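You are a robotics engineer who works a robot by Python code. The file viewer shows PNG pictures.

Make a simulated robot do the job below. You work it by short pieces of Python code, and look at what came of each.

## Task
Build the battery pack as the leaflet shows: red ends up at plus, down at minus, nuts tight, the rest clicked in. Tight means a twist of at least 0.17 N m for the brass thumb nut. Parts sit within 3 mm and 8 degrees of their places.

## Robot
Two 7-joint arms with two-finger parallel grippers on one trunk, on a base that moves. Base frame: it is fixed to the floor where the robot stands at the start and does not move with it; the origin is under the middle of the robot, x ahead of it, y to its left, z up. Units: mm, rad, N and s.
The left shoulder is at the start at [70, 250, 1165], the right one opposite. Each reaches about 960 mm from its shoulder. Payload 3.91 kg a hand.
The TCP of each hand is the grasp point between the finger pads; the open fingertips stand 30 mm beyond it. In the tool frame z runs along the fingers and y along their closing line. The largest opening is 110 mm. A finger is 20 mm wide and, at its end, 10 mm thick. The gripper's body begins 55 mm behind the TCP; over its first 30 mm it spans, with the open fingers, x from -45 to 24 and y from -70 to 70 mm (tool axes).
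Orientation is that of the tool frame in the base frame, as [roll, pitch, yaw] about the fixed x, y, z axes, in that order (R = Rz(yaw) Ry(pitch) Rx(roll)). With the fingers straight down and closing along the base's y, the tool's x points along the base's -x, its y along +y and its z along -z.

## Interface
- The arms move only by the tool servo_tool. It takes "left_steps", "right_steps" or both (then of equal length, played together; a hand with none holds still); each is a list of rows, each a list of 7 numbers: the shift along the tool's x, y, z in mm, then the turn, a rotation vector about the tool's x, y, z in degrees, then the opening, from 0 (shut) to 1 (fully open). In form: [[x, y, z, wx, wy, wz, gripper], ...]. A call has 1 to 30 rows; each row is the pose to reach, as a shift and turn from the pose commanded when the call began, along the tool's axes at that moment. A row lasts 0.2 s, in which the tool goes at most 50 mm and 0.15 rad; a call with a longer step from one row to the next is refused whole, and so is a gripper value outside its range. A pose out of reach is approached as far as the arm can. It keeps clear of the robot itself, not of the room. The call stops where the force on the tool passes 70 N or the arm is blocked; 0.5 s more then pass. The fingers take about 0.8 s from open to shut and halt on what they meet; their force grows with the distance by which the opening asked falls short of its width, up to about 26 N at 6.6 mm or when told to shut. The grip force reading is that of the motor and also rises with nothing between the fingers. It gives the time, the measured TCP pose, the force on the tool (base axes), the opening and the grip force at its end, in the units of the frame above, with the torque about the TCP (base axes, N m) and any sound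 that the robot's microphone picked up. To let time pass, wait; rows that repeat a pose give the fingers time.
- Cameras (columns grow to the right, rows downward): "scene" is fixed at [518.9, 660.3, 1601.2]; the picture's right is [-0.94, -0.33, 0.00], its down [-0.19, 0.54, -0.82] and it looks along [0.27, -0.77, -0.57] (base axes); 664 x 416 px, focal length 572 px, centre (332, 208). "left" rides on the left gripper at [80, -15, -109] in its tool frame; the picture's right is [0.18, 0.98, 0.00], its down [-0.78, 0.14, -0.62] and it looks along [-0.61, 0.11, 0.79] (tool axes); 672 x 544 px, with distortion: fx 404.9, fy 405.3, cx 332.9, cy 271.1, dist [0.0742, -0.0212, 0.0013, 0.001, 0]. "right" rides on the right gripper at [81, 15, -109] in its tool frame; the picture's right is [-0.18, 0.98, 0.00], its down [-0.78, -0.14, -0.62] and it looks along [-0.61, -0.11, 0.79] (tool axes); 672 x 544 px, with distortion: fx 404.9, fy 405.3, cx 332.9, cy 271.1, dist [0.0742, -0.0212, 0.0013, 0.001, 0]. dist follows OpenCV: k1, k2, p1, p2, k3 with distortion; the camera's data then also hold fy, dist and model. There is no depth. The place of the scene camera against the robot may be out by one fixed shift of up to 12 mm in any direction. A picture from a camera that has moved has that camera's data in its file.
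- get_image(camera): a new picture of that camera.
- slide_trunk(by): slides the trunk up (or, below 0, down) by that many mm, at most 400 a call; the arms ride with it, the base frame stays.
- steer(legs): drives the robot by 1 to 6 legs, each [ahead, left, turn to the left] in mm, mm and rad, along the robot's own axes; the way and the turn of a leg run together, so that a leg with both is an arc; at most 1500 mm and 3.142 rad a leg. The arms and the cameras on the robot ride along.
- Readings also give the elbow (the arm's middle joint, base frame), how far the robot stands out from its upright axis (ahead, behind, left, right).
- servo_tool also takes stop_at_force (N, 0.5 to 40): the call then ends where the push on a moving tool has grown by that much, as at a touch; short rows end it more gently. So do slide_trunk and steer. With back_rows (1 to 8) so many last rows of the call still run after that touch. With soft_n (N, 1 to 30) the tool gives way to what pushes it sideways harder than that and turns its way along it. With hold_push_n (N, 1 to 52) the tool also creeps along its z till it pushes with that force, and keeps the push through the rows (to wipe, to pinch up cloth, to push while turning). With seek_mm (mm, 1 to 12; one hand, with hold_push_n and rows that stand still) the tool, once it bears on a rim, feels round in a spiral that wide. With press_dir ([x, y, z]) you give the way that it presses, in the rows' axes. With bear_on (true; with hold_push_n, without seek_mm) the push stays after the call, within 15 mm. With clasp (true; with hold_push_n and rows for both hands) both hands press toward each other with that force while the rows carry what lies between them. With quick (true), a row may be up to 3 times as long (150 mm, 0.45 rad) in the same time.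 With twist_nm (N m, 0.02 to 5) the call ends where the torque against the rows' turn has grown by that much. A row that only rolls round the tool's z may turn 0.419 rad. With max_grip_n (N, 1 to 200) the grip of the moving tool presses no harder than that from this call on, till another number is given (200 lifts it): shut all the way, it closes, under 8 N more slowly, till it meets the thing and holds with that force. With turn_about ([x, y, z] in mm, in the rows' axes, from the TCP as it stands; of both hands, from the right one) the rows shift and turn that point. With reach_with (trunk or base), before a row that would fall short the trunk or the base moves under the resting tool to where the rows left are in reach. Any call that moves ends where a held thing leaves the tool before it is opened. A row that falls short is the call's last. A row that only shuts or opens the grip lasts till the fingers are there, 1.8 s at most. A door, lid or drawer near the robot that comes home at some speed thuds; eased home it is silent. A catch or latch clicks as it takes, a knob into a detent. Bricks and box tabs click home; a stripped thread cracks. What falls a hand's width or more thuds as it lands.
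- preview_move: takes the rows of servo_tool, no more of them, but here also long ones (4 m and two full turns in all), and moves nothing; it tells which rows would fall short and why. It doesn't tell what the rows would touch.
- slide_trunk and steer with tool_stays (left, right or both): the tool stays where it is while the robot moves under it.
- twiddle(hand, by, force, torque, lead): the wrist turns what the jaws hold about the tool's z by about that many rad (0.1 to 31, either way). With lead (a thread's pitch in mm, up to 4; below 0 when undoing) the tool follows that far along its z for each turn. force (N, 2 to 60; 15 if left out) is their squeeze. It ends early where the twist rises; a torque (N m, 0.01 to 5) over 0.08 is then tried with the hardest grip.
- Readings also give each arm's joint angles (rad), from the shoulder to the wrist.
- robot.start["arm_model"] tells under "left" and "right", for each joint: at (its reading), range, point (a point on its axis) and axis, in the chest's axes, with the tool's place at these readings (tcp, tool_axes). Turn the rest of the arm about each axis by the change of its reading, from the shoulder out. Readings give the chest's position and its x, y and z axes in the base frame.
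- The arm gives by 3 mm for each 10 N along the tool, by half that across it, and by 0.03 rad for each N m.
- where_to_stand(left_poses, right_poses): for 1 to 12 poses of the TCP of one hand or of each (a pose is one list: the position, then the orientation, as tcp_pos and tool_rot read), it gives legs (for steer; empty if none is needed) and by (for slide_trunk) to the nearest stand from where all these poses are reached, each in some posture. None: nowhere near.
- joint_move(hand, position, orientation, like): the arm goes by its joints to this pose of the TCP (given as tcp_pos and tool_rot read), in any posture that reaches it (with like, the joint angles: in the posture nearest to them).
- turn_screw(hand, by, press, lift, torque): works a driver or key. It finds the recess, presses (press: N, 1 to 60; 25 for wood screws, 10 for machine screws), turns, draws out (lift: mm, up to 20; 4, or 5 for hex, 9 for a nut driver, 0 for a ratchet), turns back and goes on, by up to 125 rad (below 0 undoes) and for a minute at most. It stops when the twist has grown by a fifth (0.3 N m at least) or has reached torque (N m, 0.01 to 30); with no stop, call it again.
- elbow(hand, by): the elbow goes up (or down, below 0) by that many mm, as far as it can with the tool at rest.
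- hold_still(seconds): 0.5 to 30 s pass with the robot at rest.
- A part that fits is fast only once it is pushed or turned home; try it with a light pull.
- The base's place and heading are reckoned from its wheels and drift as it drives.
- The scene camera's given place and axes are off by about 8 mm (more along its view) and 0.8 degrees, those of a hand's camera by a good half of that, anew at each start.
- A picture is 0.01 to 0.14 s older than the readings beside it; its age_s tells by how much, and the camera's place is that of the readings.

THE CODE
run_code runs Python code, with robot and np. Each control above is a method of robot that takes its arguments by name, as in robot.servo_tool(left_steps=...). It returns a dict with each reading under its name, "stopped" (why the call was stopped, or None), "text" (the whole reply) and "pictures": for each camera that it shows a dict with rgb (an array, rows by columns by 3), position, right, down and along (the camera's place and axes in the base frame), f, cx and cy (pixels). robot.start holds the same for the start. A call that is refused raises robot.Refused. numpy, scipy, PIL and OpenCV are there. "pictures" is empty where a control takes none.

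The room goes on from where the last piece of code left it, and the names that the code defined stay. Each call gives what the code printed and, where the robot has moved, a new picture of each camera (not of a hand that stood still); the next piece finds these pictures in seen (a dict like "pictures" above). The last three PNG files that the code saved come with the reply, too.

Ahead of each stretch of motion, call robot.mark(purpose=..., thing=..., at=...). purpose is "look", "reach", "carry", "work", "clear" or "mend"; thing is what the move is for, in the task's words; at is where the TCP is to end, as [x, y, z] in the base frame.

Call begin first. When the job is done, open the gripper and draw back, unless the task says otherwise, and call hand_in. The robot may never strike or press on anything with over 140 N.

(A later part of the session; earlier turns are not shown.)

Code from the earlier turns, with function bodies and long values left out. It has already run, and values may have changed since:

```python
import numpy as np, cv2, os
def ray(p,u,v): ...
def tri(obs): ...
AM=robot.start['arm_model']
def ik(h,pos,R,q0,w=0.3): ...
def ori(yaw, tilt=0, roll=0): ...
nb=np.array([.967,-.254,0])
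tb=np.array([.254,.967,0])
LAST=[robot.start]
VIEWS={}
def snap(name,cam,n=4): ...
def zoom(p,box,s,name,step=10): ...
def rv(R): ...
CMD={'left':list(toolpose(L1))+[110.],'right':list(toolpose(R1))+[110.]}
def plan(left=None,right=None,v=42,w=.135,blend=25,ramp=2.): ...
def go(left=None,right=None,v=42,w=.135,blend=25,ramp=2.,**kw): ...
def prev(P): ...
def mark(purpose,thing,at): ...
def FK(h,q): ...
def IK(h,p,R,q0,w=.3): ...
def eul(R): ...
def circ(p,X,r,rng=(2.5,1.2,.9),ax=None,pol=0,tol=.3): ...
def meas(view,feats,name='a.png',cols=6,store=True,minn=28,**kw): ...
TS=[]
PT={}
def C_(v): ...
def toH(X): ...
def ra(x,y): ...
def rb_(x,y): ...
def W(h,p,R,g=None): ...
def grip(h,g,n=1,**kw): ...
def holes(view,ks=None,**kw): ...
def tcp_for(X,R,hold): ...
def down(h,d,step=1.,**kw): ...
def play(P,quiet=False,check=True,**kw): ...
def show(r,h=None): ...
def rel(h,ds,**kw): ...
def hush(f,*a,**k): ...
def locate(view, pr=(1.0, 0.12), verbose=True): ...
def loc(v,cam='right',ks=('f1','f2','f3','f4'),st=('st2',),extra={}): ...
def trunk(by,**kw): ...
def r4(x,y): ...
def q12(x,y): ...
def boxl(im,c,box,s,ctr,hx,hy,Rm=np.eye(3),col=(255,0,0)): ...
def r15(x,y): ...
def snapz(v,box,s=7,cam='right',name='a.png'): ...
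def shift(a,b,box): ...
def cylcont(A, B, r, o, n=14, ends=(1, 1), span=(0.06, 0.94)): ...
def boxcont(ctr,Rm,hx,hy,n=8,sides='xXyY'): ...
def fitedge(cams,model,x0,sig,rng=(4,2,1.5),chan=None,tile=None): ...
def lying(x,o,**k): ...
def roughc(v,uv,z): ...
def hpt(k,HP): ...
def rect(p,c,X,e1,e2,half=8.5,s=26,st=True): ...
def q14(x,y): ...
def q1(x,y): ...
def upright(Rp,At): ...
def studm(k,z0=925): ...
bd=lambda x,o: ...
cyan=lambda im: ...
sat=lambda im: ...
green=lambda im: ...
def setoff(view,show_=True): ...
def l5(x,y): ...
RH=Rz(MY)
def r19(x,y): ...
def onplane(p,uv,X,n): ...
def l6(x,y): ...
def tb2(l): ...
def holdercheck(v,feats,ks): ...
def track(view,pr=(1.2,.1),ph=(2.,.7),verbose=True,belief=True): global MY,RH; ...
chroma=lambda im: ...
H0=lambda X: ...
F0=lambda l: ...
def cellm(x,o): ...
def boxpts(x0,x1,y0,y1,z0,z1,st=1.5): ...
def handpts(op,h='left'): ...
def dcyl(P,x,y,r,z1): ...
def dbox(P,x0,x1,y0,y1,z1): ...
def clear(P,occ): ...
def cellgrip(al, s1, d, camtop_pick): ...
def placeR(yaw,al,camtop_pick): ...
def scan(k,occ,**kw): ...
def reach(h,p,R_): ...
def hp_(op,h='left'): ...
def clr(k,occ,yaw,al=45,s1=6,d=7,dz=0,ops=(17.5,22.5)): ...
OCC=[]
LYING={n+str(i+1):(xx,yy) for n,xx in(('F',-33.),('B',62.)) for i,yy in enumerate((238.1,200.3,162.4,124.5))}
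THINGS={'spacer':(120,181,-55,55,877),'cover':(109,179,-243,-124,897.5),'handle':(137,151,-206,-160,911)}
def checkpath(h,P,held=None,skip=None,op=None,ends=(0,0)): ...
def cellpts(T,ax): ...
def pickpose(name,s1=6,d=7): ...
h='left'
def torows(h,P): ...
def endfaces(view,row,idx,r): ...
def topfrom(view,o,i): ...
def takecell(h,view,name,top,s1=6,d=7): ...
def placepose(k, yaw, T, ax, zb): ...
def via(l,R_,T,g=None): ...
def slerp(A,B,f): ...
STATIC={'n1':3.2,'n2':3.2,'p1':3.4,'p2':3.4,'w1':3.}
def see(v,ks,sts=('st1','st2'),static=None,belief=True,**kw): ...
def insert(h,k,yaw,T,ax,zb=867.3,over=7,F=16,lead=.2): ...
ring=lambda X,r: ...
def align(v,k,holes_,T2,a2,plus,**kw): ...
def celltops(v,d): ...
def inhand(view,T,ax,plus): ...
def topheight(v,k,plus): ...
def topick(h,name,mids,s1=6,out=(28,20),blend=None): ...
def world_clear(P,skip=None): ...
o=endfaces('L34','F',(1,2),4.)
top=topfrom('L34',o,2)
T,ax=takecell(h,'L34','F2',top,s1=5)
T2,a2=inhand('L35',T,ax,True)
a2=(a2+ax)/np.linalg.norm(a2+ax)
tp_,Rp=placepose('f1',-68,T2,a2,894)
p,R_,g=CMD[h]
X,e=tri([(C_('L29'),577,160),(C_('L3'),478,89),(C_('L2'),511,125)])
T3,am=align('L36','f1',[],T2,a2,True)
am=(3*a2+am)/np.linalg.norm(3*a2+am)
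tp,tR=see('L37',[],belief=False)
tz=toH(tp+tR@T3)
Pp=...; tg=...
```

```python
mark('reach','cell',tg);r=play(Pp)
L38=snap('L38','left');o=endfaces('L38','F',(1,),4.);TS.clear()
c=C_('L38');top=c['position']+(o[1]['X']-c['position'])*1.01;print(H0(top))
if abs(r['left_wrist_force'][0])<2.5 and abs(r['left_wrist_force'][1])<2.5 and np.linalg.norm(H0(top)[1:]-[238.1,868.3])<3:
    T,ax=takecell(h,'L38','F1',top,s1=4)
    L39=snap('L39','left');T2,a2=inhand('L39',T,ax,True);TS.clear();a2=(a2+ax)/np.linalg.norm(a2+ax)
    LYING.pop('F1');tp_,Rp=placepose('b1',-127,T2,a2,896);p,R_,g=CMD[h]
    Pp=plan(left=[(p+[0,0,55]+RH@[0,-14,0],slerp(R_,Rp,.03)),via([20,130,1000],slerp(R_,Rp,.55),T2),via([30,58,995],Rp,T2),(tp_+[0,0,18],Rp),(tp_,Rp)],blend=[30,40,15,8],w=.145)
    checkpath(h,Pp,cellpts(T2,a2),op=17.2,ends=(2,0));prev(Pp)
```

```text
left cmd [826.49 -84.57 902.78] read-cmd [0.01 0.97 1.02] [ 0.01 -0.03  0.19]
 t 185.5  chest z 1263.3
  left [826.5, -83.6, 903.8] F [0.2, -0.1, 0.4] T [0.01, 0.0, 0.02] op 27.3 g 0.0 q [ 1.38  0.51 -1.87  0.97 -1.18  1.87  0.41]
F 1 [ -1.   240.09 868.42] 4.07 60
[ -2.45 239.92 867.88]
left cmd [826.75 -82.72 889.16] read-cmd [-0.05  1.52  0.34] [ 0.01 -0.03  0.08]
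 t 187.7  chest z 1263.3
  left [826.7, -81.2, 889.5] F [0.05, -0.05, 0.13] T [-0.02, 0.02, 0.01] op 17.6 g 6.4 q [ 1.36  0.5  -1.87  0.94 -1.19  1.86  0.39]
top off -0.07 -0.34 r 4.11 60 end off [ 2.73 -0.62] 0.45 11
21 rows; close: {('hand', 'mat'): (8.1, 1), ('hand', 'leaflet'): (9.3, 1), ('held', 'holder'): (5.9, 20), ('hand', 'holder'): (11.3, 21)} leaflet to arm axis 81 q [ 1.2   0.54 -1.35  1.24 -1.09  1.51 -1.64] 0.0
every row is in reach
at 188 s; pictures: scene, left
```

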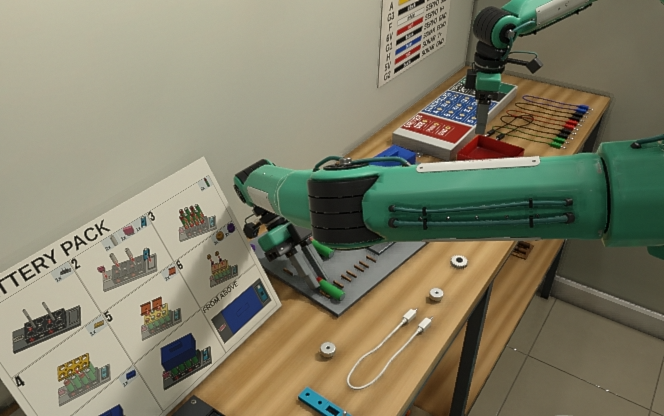

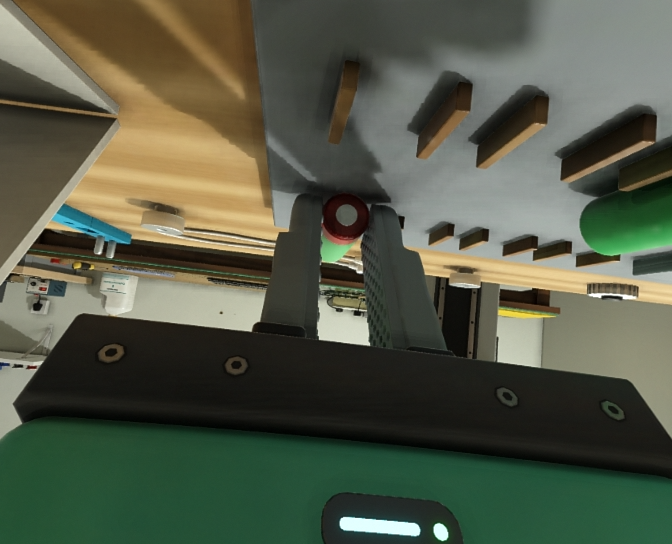

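```python
import inspect
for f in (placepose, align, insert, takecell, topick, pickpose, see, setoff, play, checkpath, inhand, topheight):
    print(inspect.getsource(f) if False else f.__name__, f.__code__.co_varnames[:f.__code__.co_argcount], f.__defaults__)
print(h, T2, a2, ax, tp_, eul(Rp) if 'eul' in globals() else Rp)
print(CMD)
print(OCC, LYING)
```

```text
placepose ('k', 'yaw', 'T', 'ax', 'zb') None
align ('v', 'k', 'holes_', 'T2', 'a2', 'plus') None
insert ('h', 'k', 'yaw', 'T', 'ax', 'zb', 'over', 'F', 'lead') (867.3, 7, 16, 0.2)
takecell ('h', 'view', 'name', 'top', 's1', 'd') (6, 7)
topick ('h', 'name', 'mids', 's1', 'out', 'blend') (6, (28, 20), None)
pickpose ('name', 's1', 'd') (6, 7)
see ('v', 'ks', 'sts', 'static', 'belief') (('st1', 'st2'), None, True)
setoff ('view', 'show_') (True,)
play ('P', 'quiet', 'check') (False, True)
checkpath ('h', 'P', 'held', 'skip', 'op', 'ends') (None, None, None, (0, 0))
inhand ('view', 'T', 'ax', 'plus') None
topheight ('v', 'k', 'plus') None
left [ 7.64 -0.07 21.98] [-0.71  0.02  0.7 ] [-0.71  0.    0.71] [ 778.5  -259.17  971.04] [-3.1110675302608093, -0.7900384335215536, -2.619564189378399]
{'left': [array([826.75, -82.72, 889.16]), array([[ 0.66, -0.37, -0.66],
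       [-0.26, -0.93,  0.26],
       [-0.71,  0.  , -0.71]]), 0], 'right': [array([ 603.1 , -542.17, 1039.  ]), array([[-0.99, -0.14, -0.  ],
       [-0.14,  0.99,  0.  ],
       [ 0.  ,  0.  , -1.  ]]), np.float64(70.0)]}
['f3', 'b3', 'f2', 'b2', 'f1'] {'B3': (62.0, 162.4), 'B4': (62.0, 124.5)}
at 188 s; pictures: none, as the robot has not moved
```

```python
print(type(Pp), Pp.keys() if isinstance(Pp,dict) else len(Pp))
a2=np.array(ax,float)
mark('carry','cell',tp_); r=play(Pp,max_grip_n=18); show(r)
snap('L40','left')
T3,am=align('L40','b1',[],T2,a2,True)
print(T3,am)
```

```text
<class 'dict'> dict_keys(['left'])
left cmd [ 778.5  -259.17  971.04] read-cmd [-1.6   0.47 -1.34] [-0.09  0.15  0.21]
 t 192.4  chest z 1260.5
  left [776.9, -258.7, 969.7] F [-0.6, 0.2, -1.3] T [-0.01, 0.0, 0.01] op 17.4 g 17.4 q [ 1.2   0.56 -1.34  1.27 -1.09  1.5  -1.63]
 t 192.4  chest z 1260.5
  left [776.9, -258.7, 969.7] F [-0.6, 0.2, -1.3] T [-0.01, 0.0, 0.01] op 17.4 g 17.4 q [ 1.2   0.56 -1.34  1.27 -1.09  1.5  -1.63]
  right [602.6, -543.2, 1038.6] F [0.0, 0.1, 0.2] T [0.01, -0.02, 0.01] op 69.5 g 0.1 q [ 1.84  0.77 -1.99  1.92 -1.46  1.29 -2.53]
L40 corr [ 0.19 -0.46  1.79  0.02 -0.01 -0.02] holder moved [ 0.01 -0.02  0.01] -> [ 730.76 -300.34  884.65  -21.73] n 4 rms 0.47
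top off 0.01 0.07 r 3.93 60 end off [ 0.56 -2.57] 0.89 9
foot [ 17.61  37.71 896.89] top [ 16.19  37.76 961.87] (17, 39.0)
[ 7.69 -0.06 22.03] [-0.72  0.    0.69]
at 192 s; pictures: scene, left, b.png
```

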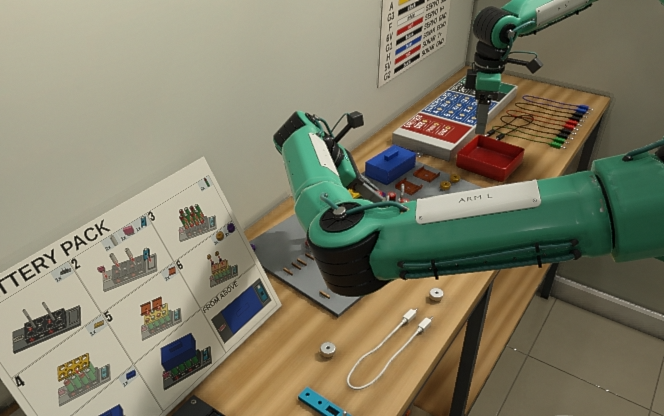

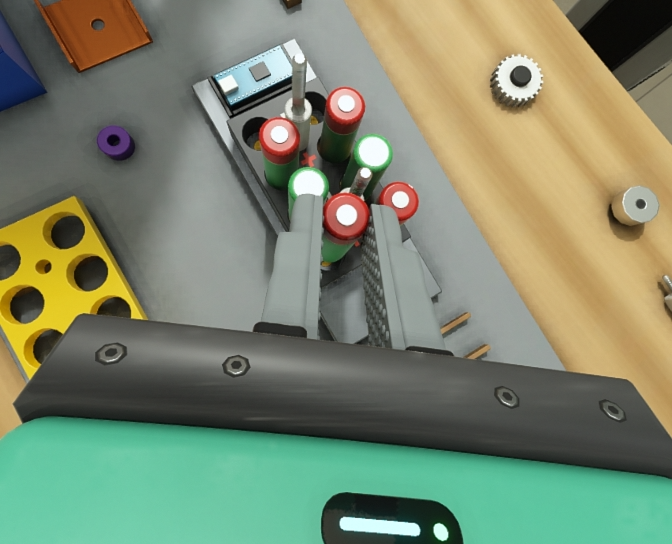

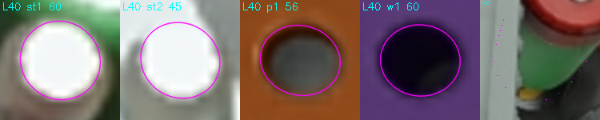

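```python
print(am, a2, T3)
p,R,g=CMD['left']
for A in (a2,am):
    top=p+R@T3; foot=p+R@(T3+65*np.array(A))
    print(toH(top),toH(foot))
snapz('L40',(270,150,430,310),5,'left') if False else None
im=zoom('L40',(270,150,430,310),5)
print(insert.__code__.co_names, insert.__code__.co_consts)
```

```text
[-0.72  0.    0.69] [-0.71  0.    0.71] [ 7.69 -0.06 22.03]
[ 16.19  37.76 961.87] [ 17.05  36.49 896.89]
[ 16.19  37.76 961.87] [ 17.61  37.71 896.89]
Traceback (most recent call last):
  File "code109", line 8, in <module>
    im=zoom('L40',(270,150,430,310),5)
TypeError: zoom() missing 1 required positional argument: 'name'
at 192 s; pictures: none, as the robot has not moved
```

```python
im=zoom('L40',(290,170,410,300),7,'z.png') 
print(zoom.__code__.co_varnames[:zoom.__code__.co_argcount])
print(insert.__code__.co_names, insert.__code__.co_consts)
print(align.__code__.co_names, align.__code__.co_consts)
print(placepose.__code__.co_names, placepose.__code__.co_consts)
```

```text
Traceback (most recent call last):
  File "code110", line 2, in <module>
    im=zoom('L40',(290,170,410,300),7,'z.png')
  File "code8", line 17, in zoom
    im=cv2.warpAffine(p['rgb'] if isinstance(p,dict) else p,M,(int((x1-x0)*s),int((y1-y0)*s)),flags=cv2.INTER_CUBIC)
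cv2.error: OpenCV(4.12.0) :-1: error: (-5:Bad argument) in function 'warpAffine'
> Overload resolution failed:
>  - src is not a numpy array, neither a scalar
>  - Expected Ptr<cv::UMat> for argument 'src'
at 192 s; pictures: none, as the robot has not moved
```

```python
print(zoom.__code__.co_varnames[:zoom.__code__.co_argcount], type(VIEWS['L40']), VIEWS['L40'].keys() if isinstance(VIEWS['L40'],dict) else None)
im=zoom(VIEWS['L40'],(290,170,410,300),7,'z.png') 
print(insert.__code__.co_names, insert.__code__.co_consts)
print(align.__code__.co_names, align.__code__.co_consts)
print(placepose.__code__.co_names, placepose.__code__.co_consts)
```

```text
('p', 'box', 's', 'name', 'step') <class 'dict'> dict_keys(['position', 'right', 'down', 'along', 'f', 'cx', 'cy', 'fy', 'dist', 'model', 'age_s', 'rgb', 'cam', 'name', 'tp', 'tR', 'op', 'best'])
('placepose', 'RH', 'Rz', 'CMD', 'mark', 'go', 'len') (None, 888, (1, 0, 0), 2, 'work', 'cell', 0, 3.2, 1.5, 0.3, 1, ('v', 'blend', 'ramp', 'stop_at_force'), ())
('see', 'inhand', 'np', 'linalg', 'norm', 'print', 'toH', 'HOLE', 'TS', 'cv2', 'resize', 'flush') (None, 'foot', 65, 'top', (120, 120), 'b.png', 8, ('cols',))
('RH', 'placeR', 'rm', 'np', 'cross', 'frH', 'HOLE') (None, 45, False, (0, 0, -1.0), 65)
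at 192 s; pictures: z.png
```

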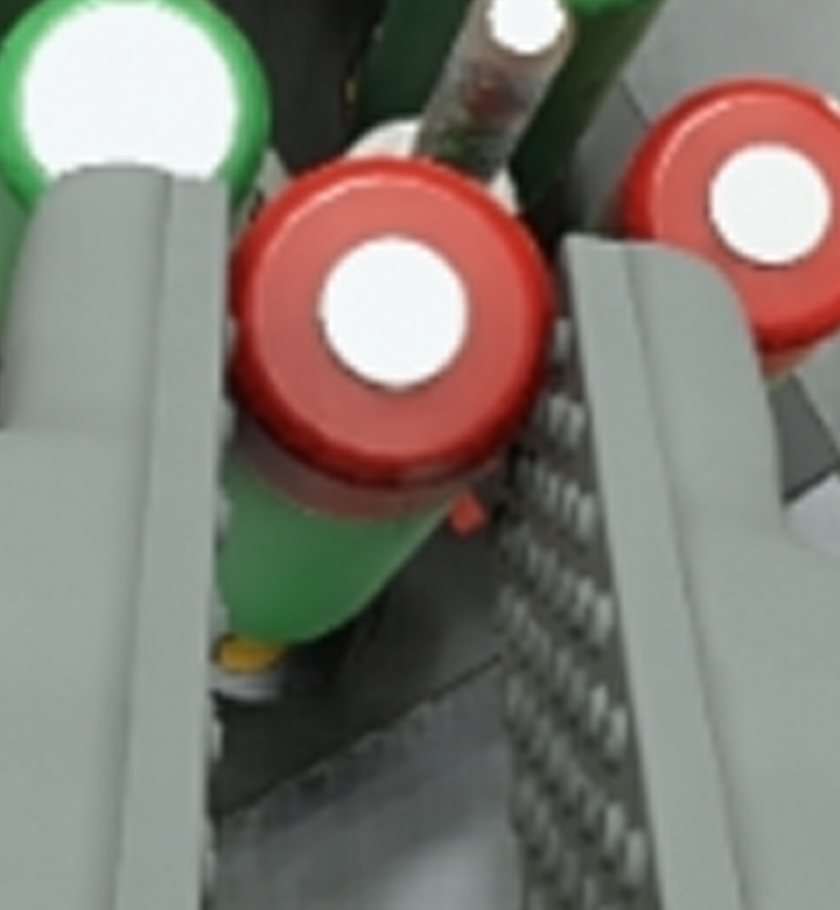

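```python
r=insert('left','b1',-127,T3,a2,875,over=0,F=5)
p,R,g=CMD['left']; print(toH(p+R@(T3+65*a2)))
snap('L41','left')
print(topheight('L41','b1',True))
```

```text
left cmd [ 778.92 -259.45  950.14] read-cmd [-0.12  0.15  0.16] [-0.05 -0.12 -0.37]
 t 194.2  chest z 1260.5
  left [778.8, -259.3, 950.3] F [-0.7, -0.3, 0.4] T [-0.03, 0.02, 0.01] op 17.4 g 17.5 q [ 1.18  0.54 -1.35  1.23 -1.1   1.5  -1.66]
[ 17.  39. 875.]
b1 off [-2.4  -1.22] r 4.15 60 z by size 940.6
None
at 194 s; pictures: scene, left
```

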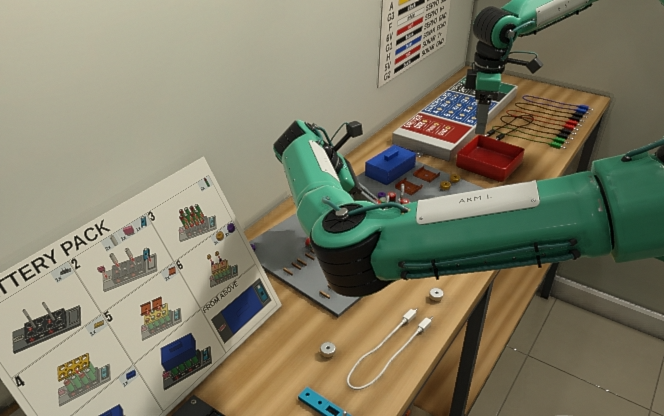

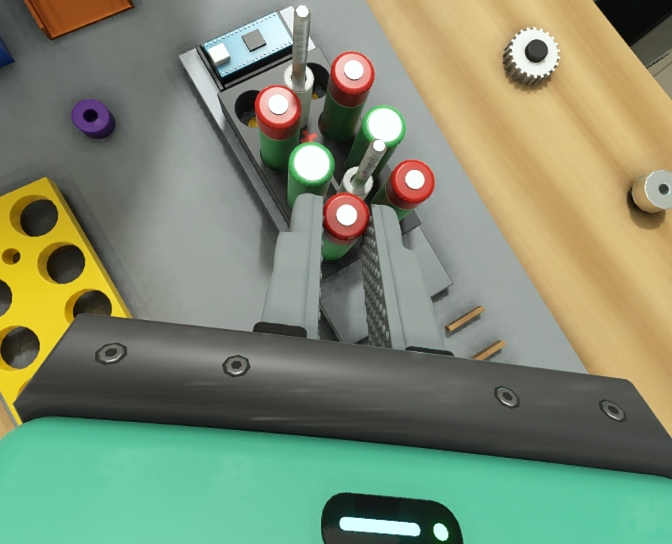

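```python
mark('clear','cell',CMD['left'][0]); r=grip('left',27); 
OCC.append('b1')
snap('L42','left')
print(topheight('L42','b1',True)); print(topheight('L42','f1',True))
```

```text
left cmd [ 778.92 -259.45  950.14] read-cmd [-0.22  0.35  0.06] [ 0.02 -0.08 -0.33]
 t 194.8  chest z 1260.5
  left [778.7, -259.1, 950.2] F [0.02, -0.24, -0.07] T [-0.01, 0.01, -0.03] op 27.3 g 0.0 q [ 1.18  0.54 -1.35  1.23 -1.1   1.51 -1.66]
b1 off [-0.95  0.55] r 3.94 60 z by size 933.1
None
f1 off [-0.46 -0.58] r 3.97 60 z by size 934.2
None
at 195 s; pictures: scene, left
```

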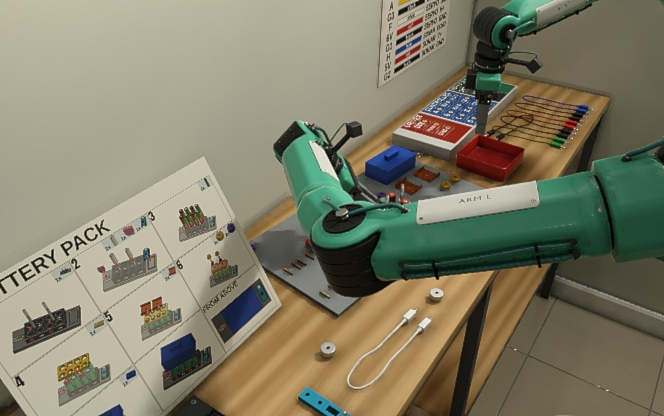

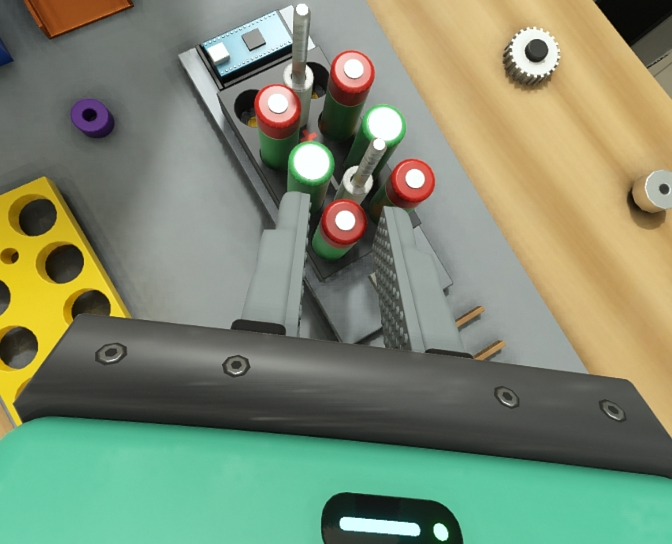

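```python
import dis,io
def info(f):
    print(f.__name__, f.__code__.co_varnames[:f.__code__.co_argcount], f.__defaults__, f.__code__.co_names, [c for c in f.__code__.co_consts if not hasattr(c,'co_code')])
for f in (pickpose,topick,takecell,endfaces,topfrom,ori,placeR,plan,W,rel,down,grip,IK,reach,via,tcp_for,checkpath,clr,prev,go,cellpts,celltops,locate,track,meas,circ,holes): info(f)
print(pickpose('B4',6)); print(pickpose('B3',6))
print(THINGS.keys() if isinstance(THINGS,dict) else THINGS)
print(STATIC, list(PT.keys()))
```

```text
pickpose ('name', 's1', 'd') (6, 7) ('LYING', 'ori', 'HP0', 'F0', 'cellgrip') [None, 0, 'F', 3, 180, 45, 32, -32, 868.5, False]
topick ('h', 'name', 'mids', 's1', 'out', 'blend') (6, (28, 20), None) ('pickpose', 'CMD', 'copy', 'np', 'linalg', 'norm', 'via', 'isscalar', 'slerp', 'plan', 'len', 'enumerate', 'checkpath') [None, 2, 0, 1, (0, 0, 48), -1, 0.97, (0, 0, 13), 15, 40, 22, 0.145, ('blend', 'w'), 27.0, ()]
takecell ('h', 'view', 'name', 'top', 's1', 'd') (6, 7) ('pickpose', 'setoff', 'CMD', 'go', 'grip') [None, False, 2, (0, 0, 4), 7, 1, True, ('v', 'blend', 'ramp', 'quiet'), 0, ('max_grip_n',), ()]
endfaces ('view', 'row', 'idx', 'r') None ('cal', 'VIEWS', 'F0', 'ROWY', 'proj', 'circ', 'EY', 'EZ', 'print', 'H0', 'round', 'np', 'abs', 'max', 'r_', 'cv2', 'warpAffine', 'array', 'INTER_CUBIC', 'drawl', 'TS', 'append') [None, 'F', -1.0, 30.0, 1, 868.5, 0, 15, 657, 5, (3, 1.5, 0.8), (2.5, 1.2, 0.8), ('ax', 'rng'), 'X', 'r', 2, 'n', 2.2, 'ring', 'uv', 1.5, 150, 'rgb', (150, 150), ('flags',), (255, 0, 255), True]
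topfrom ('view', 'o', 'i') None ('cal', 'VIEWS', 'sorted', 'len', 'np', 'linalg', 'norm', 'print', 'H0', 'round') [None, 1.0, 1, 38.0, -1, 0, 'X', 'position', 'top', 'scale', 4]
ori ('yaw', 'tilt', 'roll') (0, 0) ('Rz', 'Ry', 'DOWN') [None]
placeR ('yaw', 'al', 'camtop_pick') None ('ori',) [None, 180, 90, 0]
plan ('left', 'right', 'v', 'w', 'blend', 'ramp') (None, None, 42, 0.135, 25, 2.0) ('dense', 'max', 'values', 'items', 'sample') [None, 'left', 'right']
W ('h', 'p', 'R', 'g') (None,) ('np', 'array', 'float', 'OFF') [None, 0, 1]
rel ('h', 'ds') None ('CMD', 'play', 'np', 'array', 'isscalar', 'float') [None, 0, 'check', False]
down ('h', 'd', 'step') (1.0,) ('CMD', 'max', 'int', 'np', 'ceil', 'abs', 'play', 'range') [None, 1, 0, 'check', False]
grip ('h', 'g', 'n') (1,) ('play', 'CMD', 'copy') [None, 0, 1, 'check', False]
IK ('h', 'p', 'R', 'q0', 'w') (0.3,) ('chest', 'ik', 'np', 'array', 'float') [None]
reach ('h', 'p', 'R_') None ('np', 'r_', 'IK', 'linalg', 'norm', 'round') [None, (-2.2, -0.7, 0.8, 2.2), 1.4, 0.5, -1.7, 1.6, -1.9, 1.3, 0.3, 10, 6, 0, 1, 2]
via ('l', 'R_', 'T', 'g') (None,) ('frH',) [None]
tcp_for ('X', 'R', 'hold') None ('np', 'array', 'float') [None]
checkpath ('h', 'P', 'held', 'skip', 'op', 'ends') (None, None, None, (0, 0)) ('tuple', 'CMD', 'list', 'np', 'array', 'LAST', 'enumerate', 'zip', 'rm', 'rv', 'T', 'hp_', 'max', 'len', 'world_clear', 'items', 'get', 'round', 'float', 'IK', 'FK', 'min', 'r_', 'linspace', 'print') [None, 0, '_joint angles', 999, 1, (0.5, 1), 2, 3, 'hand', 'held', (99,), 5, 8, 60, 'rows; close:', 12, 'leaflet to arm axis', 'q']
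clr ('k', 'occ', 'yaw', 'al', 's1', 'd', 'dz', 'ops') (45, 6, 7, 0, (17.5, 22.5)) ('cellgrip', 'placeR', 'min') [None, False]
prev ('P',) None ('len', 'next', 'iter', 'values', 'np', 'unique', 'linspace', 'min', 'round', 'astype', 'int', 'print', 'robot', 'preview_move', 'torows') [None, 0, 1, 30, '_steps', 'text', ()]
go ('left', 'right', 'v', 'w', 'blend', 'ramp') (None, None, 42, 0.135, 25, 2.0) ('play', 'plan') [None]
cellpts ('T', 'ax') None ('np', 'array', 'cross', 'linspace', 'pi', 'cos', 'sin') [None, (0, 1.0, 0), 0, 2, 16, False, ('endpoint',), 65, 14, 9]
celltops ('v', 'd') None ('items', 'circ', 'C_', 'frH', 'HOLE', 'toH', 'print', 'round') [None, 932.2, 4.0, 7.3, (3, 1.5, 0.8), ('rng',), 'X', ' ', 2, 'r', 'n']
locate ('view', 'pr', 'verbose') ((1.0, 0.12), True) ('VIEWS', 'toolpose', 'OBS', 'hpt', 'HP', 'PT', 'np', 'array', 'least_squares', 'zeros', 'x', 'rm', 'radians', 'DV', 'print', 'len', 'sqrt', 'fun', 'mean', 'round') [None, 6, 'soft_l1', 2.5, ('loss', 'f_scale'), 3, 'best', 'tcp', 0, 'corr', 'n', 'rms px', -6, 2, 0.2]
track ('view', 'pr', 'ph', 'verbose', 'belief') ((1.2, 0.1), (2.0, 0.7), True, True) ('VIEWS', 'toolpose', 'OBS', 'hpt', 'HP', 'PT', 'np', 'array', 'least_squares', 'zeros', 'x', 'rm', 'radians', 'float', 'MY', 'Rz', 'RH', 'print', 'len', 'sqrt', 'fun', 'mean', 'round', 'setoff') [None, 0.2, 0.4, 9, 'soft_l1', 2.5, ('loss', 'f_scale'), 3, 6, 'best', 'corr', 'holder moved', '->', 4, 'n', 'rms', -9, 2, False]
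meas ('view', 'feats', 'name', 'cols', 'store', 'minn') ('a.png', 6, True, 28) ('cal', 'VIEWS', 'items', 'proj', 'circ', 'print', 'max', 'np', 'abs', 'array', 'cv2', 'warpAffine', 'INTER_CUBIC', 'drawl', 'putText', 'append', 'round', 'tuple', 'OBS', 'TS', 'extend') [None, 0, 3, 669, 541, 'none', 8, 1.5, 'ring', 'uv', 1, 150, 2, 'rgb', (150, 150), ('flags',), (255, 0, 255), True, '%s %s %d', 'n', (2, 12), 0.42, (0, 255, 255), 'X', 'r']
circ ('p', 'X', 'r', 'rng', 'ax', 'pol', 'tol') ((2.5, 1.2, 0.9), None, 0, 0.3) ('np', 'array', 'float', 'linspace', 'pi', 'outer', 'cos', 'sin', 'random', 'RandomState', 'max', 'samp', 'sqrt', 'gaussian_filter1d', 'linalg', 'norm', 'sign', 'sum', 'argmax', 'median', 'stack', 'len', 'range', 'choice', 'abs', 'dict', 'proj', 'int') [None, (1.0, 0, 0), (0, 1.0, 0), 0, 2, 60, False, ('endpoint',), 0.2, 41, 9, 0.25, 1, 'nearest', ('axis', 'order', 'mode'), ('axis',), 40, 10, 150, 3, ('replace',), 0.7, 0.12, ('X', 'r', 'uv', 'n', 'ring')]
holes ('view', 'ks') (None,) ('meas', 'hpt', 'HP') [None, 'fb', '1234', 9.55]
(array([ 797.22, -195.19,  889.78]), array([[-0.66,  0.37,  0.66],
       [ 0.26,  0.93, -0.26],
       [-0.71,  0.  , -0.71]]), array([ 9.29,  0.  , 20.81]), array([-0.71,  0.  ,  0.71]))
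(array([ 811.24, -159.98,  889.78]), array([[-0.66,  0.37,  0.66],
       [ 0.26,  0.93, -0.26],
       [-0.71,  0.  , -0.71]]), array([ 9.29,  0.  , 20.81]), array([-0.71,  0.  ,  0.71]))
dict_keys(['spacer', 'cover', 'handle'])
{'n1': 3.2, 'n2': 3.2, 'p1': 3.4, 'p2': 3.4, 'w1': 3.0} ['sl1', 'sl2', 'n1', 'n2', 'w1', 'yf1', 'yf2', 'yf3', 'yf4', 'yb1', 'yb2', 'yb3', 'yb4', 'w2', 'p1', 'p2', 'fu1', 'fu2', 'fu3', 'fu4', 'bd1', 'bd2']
at 195 s; pictures: none, as the robot has not moved
```

```python
print(nb,tb)
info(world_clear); print(THINGS)
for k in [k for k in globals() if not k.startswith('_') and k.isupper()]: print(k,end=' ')
print()
print(LAST.keys()); print(LAST['text'][:1500])
for v in VIEWS:
    if VIEWS[v].get('cam') in('left','right') : print(v, np.round(VIEWS[v]['tp']), np.round(VIEWS[v]['tR'][:,2],2), end=' | ')
```

```text
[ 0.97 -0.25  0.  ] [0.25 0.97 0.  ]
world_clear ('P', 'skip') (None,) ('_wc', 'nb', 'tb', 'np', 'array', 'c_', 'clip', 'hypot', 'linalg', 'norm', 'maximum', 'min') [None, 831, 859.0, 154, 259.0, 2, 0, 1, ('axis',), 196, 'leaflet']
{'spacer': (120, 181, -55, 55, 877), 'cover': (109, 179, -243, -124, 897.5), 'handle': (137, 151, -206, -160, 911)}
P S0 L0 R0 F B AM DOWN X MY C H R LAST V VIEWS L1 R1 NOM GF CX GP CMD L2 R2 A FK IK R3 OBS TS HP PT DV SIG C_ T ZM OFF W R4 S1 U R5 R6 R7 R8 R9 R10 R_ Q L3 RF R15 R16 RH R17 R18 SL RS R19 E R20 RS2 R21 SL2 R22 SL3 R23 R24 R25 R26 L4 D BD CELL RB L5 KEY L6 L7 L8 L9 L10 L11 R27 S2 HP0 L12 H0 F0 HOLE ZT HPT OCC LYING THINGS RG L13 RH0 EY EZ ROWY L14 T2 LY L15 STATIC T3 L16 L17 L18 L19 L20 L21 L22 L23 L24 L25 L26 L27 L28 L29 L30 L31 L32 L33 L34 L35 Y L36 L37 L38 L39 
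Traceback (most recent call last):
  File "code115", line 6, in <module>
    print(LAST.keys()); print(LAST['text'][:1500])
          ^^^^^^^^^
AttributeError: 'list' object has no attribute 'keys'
at 195 s; pictures: none, as the robot has not moved
```

```python
for v in VIEWS:
    if VIEWS[v].get('cam') in('left','right') : print(v, np.round(VIEWS[v]['tp']), np.round(VIEWS[v]['tR'][:,2],2), end=' | ')
print()
print(type(LAST[0]), LAST[0].keys() if isinstance(LAST[0],dict) else LAST[0])
dis.dis(world_clear)
```

```text
L1 [ 618. -360. 1105.] [-0.  0. -1.] | R1 [ 343. -753. 1143.] [-0.  0. -1.] | L2 [ 810. -137. 1062.] [ 0.    0.01 -1.  ] | R2 [ 601. -454.  993.] [-0. -0. -1.] | R3 [ 616. -442.  976.] [-0. -0. -1.] | R4 [ 623. -443.  904.] [-0. -0. -1.] | R5 [ 606. -486.  901.] [ 0.  0. -1.] | R6 [ 606. -486.  902.] [ 0.  0. -1.] | R7 [ 741. -278. 1007.] [-0.  0. -1.] | R8 [ 740. -277.  927.] [ 0.01  0.   -1.  ] | R9 [ 741. -278.  927.] [ 0.01  0.   -1.  ] | R10 [ 742. -279.  929.] [ 0.01  0.   -1.  ] | R11 [ 742. -278.  926.] [ 0.01  0.   -1.  ] | R12 [ 744. -279.  931.] [ 0.  0. -1.] | R13 [ 742. -279.  928.] [ 0.  0. -1.] | R14 [ 743. -279. 1026.] [ 0. -0. -1.] | L3 [ 811. -137. 1160.] [ 0. -0. -1.] | R15 [ 639. -400.  896.] [-0.  0. -1.] | R16 [ 759. -232.  925.] [ 0.01 -0.   -1.  ] | R17 [ 758. -232.  906.] [-0.  0. -1.] | R18 [ 758. -232.  906.] [ 0.    0.01 -1.  ] | R19 [ 668. -444.  897.] [ 0.71 -0.   -0.71] | R20 [ 673. -443.  890.] [ 0.71 -0.   -0.71] | R20b [ 673. -443.  890.] [ 0.71 -0.   -0.71] | R21 [ 710. -442.  901.] [-0.5   0.   -0.87] | R22 [ 708. -442.  891.] [-0.5   0.   -0.87] | R23 [ 696. -311.  998.] [ 0.75 -0.44 -0.5 ] | R24 [ 699. -312.  920.] [ 0.75 -0.44 -0.5 ] | R25 [ 700. -312.  920.] [ 0.75 -0.44 -0.49] | R26 [ 604. -543. 1039.] [-0.  0.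 -1.] | L4 [ 810. -138. 1161.] [ 0. -0. -1.] | L5 [ 914. -250.  910.] [ 0.32 -0.13 -0.94] | L6 [ 912. -251.  893.] [ 0.32 -0.12 -0.94] | L7 [ 698. -373.  912.] [ 0.32 -0.12 -0.94] | L8 [ 699. -371.  903.] [ 0.32 -0.13 -0.94] | L9 [ 698. -372.  904.] [ 0.33 -0.12 -0.94] | L10 [ 699. -369.  909.] [ 0.32 -0.11 -0.94] | L11 [ 701. -372.  920.] [ 0.32 -0.12 -0.94] | R27 [ 602. -544. 1039.] [-0.  0. -1.] | L12 [ 702. -370.  909.] [ 0.33 -0.13 -0.94] | L13 [ 784. -190.  900.] [-0.67  0.26 -0.7 ] | L14 [ 782. -187.  891.] [-0.66  0.27 -0.7 ] | L15 [ 696. -289.  968.] [ 0.48 -0.52 -0.71] | L16 [ 695. -291.  940.] [ 0.49 -0.52 -0.7 ] | L17 [ 697. -291.  938.] [ 0.5  -0.53 -0.69] | L18 [ 697. -290.  939.] [ 0.49 -0.51 -0.7 ] | L19 [ 696. -292.  942.] [ 0.49 -0.51 -0.7 ] | L20 [ 796. -153.  902.] [-0.66  0.26 -0.71] | L21 [ 795. -153.  892.] [-0.66  0.26 -0.71] | L22 [ 762. -311.  965.] [-0.65 -0.29 -0.7 ] | L23 [ 762. -309.  941.] [-0.65 -0.29 -0.7 ] | L24 [ 822. -122.  900.] [ 0.66 -0.27 -0.71] | L25 [ 824. -123.  890.] [ 0.66 -0.26 -0.71] | L26 [ 742. -275.  972.] [-0.67 -0.23 -0.71] | L27 [ 741. -274.  951.] [-0.66 -0.24 -0.71] | L28 [ 739. -274.  952.] [-0.66 -0.23 -0.71] | L29 [836. -87. 903.] [ 0.66 -0.26 -0.71] | L30 [839. -88. 890.] [ 0.66 -0.26 -0.71] | L31 [ 741. -278.  972.] [ 0.38 -0.6  -0.7 ] | L32 [ 740. -274.  952.] [ 0.39 -0.6  -0.7 ] | L33 [ 737. -274.  952.] [ 0.39 -0.6  -0.7 ] | L34 [ 812. -118.  903.] [-0.66  0.26 -0.7 ] | L35 [ 811. -118.  890.] [-0.65  0.26 -0.71] | L36 [ 728. -236.  968.] [ 0.   -0.71 -0.7 ] | L37 [ 729. -237.  940.] [ 0.   -0.71 -0.71] | L38 [826. -84. 904.] [-0.66  0.26 -0.71] | L39 [827. -81. 890.] [-0.66  0.26 -0.71] | L40 [ 777. -259.  970.] [-0.6  -0.38 -0.7 ] | L41 [ 779. -259.  950.] [-0.61 -0.36 -0.71] | L42 [ 779. -259.  950.] [-0.61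 -0.36 -0.71] | 
<class 'dict'> dict_keys(['stopped', 'text', 'time', 'left_tcp_pos', 'left_tool_rot', 'left_wrist_force', 'left_mean force', 'left_ft_torque', 'left_opening', 'left_grasp_force', 'left_joint angles', 'left_elbow', 'right_tcp_pos', 'right_tool_rot', 'right_wrist_force', 'right_mean force', 'right_ft_torque', 'right_opening', 'right_grasp_force', 'right_joint angles', 'right_elbow', "left joints allow a turn about the tool's z of", 'trunk travel left (down, up)', 'robot x, y, heading', 'stands out', 'chest position', 'chest axes', 'pictures'])
  3           RESUME                   0

  4           LOAD_GLOBAL              1 (_wc + NULL)
              LOAD_FAST_LOAD_FAST      1 (P, skip)
              CALL                     2
              STORE_FAST_LOAD_FAST    32 (out, P)
              LOAD_GLOBAL              2 (nb)
              BINARY_OP                4 (@)
              LOAD_FAST                0 (P)
              LOAD_GLOBAL              4 (tb)
              BINARY_OP                4 (@)
              STORE_FAST_STORE_FAST   67 (t_, n_)
              LOAD_GLOBAL              6 (np)
              LOAD_ATTR                9 (array + NULL|self)
              LOAD_CONST               1 (831)
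              LOAD_CONST               2 (859.0)
              BUILD_LIST               2
              CALL                     1
              STORE_FAST               5 (A)
              LOAD_GLOBAL              6 (np)
              LOAD_ATTR                9 (array + NULL|self)
              LOAD_CONST               3 (154)
              LOAD_CONST               4 (259.0)
              BUILD_LIST               2
              CALL                     1
              STORE_FAST               6 (d)
              LOAD_GLOBAL              6 (np)
              LOAD_ATTR               10 (c_)
              LOAD_FAST_LOAD_FAST     48 (n_, P)
              LOAD_CONST               0 (None)
              LOAD_CONST               0 (None)
              BUILD_SLICE              2
              LOAD_CONST               5 (2)
              BUILD_TUPLE              2
              BINARY_SUBSCR
              BUILD_TUPLE              2
              BINARY_SUBSCR
              LOAD_FAST                5 (A)
              BINARY_OP               10 (-)
              STORE_FAST               7 (Q)
              LOAD_GLOBAL              6 (np)
              LOAD_ATTR               13 (clip + NULL|self)
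              LOAD_FAST_LOAD_FAST    118 (Q, d)
              BINARY_OP                4 (@)
              LOAD_FAST_LOAD_FAST    102 (d, d)
              BINARY_OP                4 (@)
              BINARY_OP               11 (/)
              LOAD_CONST               6 (0)
              LOAD_CONST               7 (1)
              CALL                     3
              STORE_FAST               8 (f)

  5           LOAD_GLOBAL              6 (np)
              LOAD_ATTR               15 (hypot + NULL|self)
              LOAD_GLOBAL              6 (np)
              LOAD_ATTR               16 (linalg)
              LOAD_ATTR               19 (norm + NULL|self)
              LOAD_FAST_LOAD_FAST    120 (Q, f)
              LOAD_CONST               0 (None)
              LOAD_CONST               0 (None)
              BUILD_SLICE              2
              LOAD_CONST               0 (None)
              BUILD_TUPLE              2
              BINARY_SUBSCR
              LOAD_FAST                6 (d)
              BINARY_OP                5 (*)
              BINARY_OP               10 (-)
              LOAD_CONST               7 (1)
              LOAD_CONST               8 (('axis',))
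              CALL_KW                  2
              LOAD_GLOBAL              6 (np)
              LOAD_ATTR               21 (maximum + NULL|self)
              LOAD_CONST               9 (196)
              LOAD_FAST                4 (t_)
              BINARY_OP               10 (-)
              LOAD_CONST               6 (0)
              CALL                     2
              CALL                     2
              LOAD_ATTR               23 (min + NULL|self)
              CALL                     0
              LOAD_FAST                2 (out)
              LOAD_CONST              10 ('leaflet')
              STORE_SUBSCR
              LOAD_FAST                2 (out)
              RETURN_VALUE
at 195 s; pictures: none, as the robot has not moved
```

```python
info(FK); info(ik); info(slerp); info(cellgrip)
print([ (j['range']) for j in AM['right']['joints']] if 'joints' in AM['right'] else AM['right'])
qR=np.array(LAST[0]['right_joint angles']); qL=np.array(LAST[0]['left_joint angles'])
print(qR,qL)
out=FK('right',qR); print([np.shape(o) for o in out]); print(out)
```

```text
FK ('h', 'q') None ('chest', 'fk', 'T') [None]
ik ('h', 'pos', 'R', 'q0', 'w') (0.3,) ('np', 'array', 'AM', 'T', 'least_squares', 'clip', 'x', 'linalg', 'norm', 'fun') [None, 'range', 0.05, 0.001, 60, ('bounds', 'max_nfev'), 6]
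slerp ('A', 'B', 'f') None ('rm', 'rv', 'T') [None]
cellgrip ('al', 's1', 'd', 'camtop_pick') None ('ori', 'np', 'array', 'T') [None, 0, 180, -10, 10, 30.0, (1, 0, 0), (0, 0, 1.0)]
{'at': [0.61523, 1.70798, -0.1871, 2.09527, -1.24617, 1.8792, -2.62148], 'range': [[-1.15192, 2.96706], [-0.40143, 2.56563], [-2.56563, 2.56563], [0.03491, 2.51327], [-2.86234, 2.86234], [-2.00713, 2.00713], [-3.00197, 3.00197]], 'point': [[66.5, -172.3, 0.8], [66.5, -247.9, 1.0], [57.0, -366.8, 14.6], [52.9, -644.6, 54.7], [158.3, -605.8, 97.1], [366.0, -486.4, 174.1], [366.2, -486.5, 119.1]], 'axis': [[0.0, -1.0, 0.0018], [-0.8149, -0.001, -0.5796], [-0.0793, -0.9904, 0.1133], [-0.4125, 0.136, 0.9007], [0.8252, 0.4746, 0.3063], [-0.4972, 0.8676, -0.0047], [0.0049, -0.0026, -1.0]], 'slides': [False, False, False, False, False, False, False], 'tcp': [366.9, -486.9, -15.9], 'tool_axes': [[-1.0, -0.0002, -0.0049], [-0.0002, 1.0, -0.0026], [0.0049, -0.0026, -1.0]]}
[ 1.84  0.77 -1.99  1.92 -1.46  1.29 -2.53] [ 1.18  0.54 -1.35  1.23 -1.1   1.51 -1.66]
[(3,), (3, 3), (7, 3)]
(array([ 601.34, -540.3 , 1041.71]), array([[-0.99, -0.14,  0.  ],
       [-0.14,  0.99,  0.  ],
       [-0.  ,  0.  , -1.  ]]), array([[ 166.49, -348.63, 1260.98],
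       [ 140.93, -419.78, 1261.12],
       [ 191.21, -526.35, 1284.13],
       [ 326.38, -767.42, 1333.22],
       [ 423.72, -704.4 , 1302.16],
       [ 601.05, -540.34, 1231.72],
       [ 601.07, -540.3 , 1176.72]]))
at 195 s; pictures: none, as the robot has not moved
```

```python
pk,Rk,Tk,axk=pickpose('B4',6)
def seqprev(h,poses):
    p0,R0_,g=CMD[h]; rows=[]
    for p,R in poses:
        rows.append(list(R0_.T@(np.array(p)-p0))+list(np.degrees(rv(R0_.T@R)))+[0.3])
    t=robot.preview_move(**{h+'_steps':rows})['text']; return t
def jtrack(h,poses,q0=None,n=6,start=None):
    q=np.array(LAST[0][h+'_joint angles']) if q0 is None else q0
    pa,Ra=(CMD[h][:2] if start is None else start); Q=[]
    for p,R in poses:
        for f in np.linspace(0,1,n+1)[1:]:
            o=IK(h,pa+(np.array(p)-pa)*f,slerp(Ra,R,f),q); q=o[0]
        Q.append(q); print(np.round(p),np.round(q,2),'err',round(float(o[1]),2)); pa,Ra=np.array(p),R
    return Q
for k,yaw in (('f4',68),('b4',127),('b4',112),('f4',53)):
    pp,Rp=placepose(k,yaw,Tk,axk,896)
    d=rv(Rk.T@Rp); print(k,yaw,np.round(pp),np.round(Rp[:,2],2),np.degrees(np.linalg.norm(d)),np.round(d/np.linalg.norm(d),2), np.round(Rk@d/np.linalg.norm(d),2))
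Q=jtrack('right',[((720,-330,1040),slerp(CMD['right'][1],Rk,0.6)),(pk+[0,0,60],Rk),(pk,Rk)])
print(seqprev('right',[((720,-330,1040),slerp(CMD['right'][1],Rk,0.6)),(pk+[0,0,60],Rk),(pk,Rk)]))
```

```text
f4 68 [ 686. -346.  969.] [ 0.49  0.51 -0.71] 133.43139018076138 [0.   0.43 0.9 ] [ 0.75  0.16 -0.64]
b4 127 [ 738. -363.  969.] [-0.19  0.68 -0.71] 101.49307179550898 [0.   0.82 0.58] [ 0.68  0.61 -0.41]
b4 112 [ 732. -364.  969.] [-0.    0.71 -0.71] 108.23281266449257 [0.   0.72 0.69] [ 0.72  0.49 -0.49]
f4 53 [ 682. -341.  969.] [ 0.6   0.37 -0.71] 143.23186725813594 [0.   0.33 0.94] [ 0.74  0.06 -0.67]
[ 720 -330 1040] [ 1.77  0.23 -1.93  1.8  -1.95  1.2  -1.63] err 0.0
[ 797. -195.  950.] [ 1.55 -0.22 -2.03  1.36 -2.32  1.28 -1.22] err 0.0
[ 797. -195.  890.] [ 1.45 -0.25 -2.1   1.27 -2.39  1.22 -1.19] err 0.0
every row is in reach
at 195 s; pictures: scene
```

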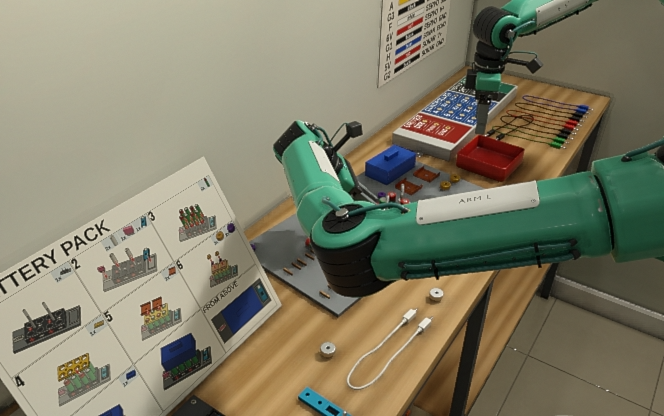

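```python
R0r=CMD['right'][1]
for k,yaw,nm in (('f4',68,'B4'),('b4',127,'B3'),('b4',112,'B4'),('f4',53,'B3')):
    pk,Rk,Tk,axk=pickpose(nm,6)
    pp,Rp=placepose(k,yaw,Tk,axk,896)
    seq=[((720,-330,1040),slerp(R0r,Rk,0.6)),(pk+[0,0,60],Rk),(pk,Rk),(pk+[0,0,60],Rk),((770,-260,1050),slerp(Rk,Rp,0.5)),(pp+[0,0,70],Rp),(pp,Rp),(pp-[0,0,28],Rp)]
    print(k,yaw); Q=jtrack('right',seq); print(seqprev('right',seq))
```

```text
f4 68
[ 720 -330 1040] [ 1.77  0.23 -1.93  1.8  -1.95  1.2  -1.63] err 0.0
[ 797. -195.  950.] [ 1.55 -0.22 -2.03  1.36 -2.32  1.28 -1.22] err 0.0
[ 797. -195.  890.] [ 1.45 -0.25 -2.1   1.27 -2.39  1.22 -1.19] err 0.0
[ 797. -195.  950.] [ 1.55 -0.22 -2.03  1.36 -2.32  1.28 -1.22] err 0.0
[ 770 -260 1050] [ 1.5   0.16 -1.58  1.58 -1.98  1.27 -0.65] err 0.0
[ 686. -346. 1039.] [ 1.14  0.61 -1.29  1.97 -2.    0.94  0.16] err 0.0
[ 686. -346.  969.] [ 1.04  0.61 -1.34  1.91 -2.09  0.84  0.11] err 0.0
[ 686. -346.  941.] [ 1.    0.6  -1.36  1.87 -2.12  0.8   0.09] err 0.0
every row is in reach
b4 127
[ 720 -330 1040] [ 1.77  0.23 -1.93  1.8  -1.95  1.2  -1.63] err 0.0
[ 811. -160.  950.] [ 1.52 -0.31 -2.01  1.23 -2.3   1.27 -1.27] err 0.0
[ 811. -160.  890.] [ 1.42 -0.34 -2.08  1.14 -2.37  1.21 -1.24] err 0.0
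[ 811. -160.  950.] [ 1.52 -0.31 -2.01  1.23 -2.3   1.27 -1.27] err 0.0
[ 770 -260 1050] [ 1.53  0.1  -1.57  1.39 -1.66  1.37 -1.35] err 0.0
[ 738. -363. 1039.] [ 1.28  0.36 -1.31  1.28 -1.11  1.44 -1.34] err 0.0
[ 738. -363.  969.] [ 1.2   0.34 -1.34  1.21 -1.16  1.39 -1.44] err 0.0
[ 738. -363.  941.] [ 1.16  0.33 -1.35  1.18 -1.17  1.37 -1.48] err 0.0
every row is in reach
b4 112
[ 720 -330 1040] [ 1.77  0.23 -1.93  1.8  -1.95  1.2  -1.63] err 0.0
[ 797. -195.  950.] [ 1.55 -0.22 -2.03  1.36 -2.32  1.28 -1.22] err 0.0
[ 797. -195.  890.] [ 1.45 -0.25 -2.1   1.27 -2.39  1.22 -1.19] err 0.0
[ 797. -195.  950.] [ 1.55 -0.22 -2.03  1.36 -2.32  1.28 -1.22] err 0.0
[ 770 -260 1050] [ 1.54  0.12 -1.59  1.44 -1.7   1.31 -1.18] err 0.0
[ 732. -364. 1039.] [ 1.26  0.46 -1.31  1.45 -1.19  1.22 -1.08] err 0.0
[ 732. -364.  969.] [ 1.17  0.44 -1.34  1.39 -1.23  1.17 -1.17] err 0.0
[ 732. -364.  941.] [ 1.13  0.43 -1.35  1.35 -1.24  1.15 -1.21] err 0.0
every row is in reach
f4 53
[ 720 -330 1040] [ 1.77  0.23 -1.93  1.8  -1.95  1.2  -1.63] err 0.0
[ 811. -160.  950.] [ 1.52 -0.31 -2.01  1.23 -2.3   1.27 -1.27] err 0.0
[ 811. -160.  890.] [ 1.42 -0.34 -2.08  1.14 -2.37  1.21 -1.24] err 0.0
[ 811. -160.  950.] [ 1.52 -0.31 -2.01  1.23 -2.3   1.27 -1.27] err 0.0
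[ 770 -260 1050] [ 1.47  0.15 -1.56  1.62 -2.12  1.32 -0.48] err 0.0
[ 682. -341. 1039.] [ 1.05  0.56 -1.22  2.05 -2.31  1.11  0.52] err 0.0
[ 682. -341.  969.] [ 0.95  0.56 -1.28  1.99 -2.42  1.    0.5 ] err 0.0
[ 682. -341.  941.] [ 0.91  0.56 -1.3   1.95 -2.46  0.95  0.49] err 0.0
every row is in reach
at 195 s; pictures: scene
```

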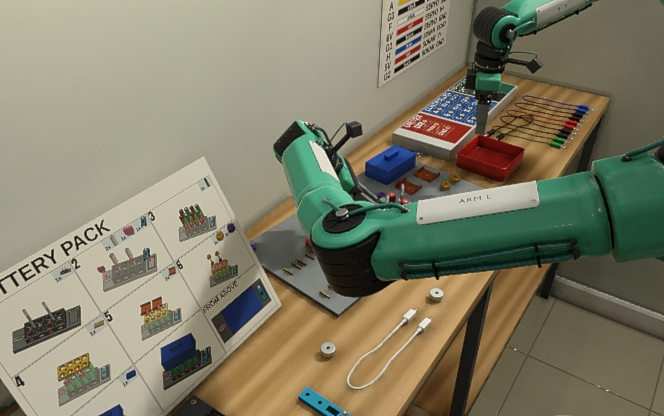

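```python
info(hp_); 
from scipy.spatial import cKDTree
def armarm(P):
    n=len(next(iter(P.values()))); q={h:np.array(LAST[0][h+'_joint angles']) for h in('left','right')}; best=(1e9,)
    for i in range(n):
        S={}
        for h in('left','right'):
            p,R,g=(P[h][i] if h in P else CMD[h])
            q[h]=IK(h,p,R,q[h])[0]; J=FK(h,q[h])[2]
            hand=p+hp_(h,max(g,18))@R.T
            links=np.vstack([np.linspace(J[a],J[b],12) for a,b in((2,3),(3,5),(5,6))]+[np.linspace(J[6],p-R[:,2]*110,4)])
            S[h]=(hand,links)
        a,b=S['left'],S['right']
        d=min(cKDTree(a[0]).query(b[0])[0].min(),cKDTree(a[0]).query(b[1])[0].min()-55,cKDTree(a[1]).query(b[0])[0].min()-55,cKDTree(a[1]).query(b[1])[0].min()-110)
        if d<best[0]: best=(round(d),i)
    print('arm-arm',best)
print(hp_('right',27).shape)
```

```text
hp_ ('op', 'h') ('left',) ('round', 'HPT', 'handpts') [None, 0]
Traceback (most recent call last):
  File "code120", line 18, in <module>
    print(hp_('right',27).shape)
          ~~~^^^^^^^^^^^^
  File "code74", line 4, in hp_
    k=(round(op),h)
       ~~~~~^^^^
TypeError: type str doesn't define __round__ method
at 195 s; pictures: none, as the robot has not moved
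```

```python
def armarm(P):
    n=len(next(iter(P.values()))); q={h:np.array(LAST[0][h+'_joint angles']) for h in('left','right')}; best=(1e9,)
    for i in range(n):
        S={}
        for h in('left','right'):
            p,R,g=(P[h][i] if h in P else CMD[h])
            q[h]=IK(h,p,R,q[h])[0]; J=FK(h,q[h])[2]
            hand=p+hp_(max(g,18),h)@R.T
            links=np.vstack([np.linspace(J[a],J[b],12) for a,b in((2,3),(3,5),(5,6))]+[np.linspace(J[6],p-R[:,2]*110,4)])
            S[h]=(hand,links)
        a,b=S['left'],S['right']
        d=min(cKDTree(a[0]).query(b[0])[0].min(),cKDTree(a[0]).query(b[1])[0].min()-55,cKDTree(a[1]).query(b[0])[0].min()-55,cKDTree(a[1]).query(b[1])[0].min()-110)
        if d<best[0]: best=(round(d),i)
    print('arm-arm',best)
pl,Rl,_=CMD['left']; RW=ori(-15,10)
if (RW[:,2]@np.array([1,0,0]))<0: RW=ori(-15,-10)
print(RW[:,2])
pk,Rk,Tk,axk=pickpose('B4',6); pr,Rr,_=CMD['right']
Lw=[(pl-Rl[:,2]*28+[0,0,20],Rl,27),(np.array([835,-140,1075.]),slerp(Rl,RW,0.4),27),(np.array([835,40,1110.]),RW,30)]
Rw=[(np.array([700,-370,1050.]),slerp(Rr,Rk,0.4),50),(np.array([790,-205,990.]),slerp(Rr,Rk,0.95),30),(pk+[0,0,48],Rk,27),(pk+[0,0,13],Rk,27)]
P=plan(left=Lw,right=Rw,blend=25)
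print(len(P['left']),len(P['right']))
checkpath('left',{'left':P['left']},op=27); checkpath('right',{'right':P['right']},op=27); armarm(P); prev(P)
```

```text
[ 0.17 -0.04 -0.98]
14 14
14 rows; close: {('hand', 'holder'): (4.4, 1)} leaflet to arm axis 151 q [ 1.48  1.21 -1.35  1.85 -1.68  1.57 -2.43] 0.0
14 rows; close: {('hand', 'holder'): (11.4, 14), ('hand', 'B4'): (5.9, 14), ('hand', 'B3'): (7.2, 14)} leaflet to arm axis 209 q [ 1.49 -0.25 -2.11  1.29 -2.35  1.22 -1.18] 0.0
arm-arm (91, 9)
every row is in reach
at 195 s; pictures: scene
```

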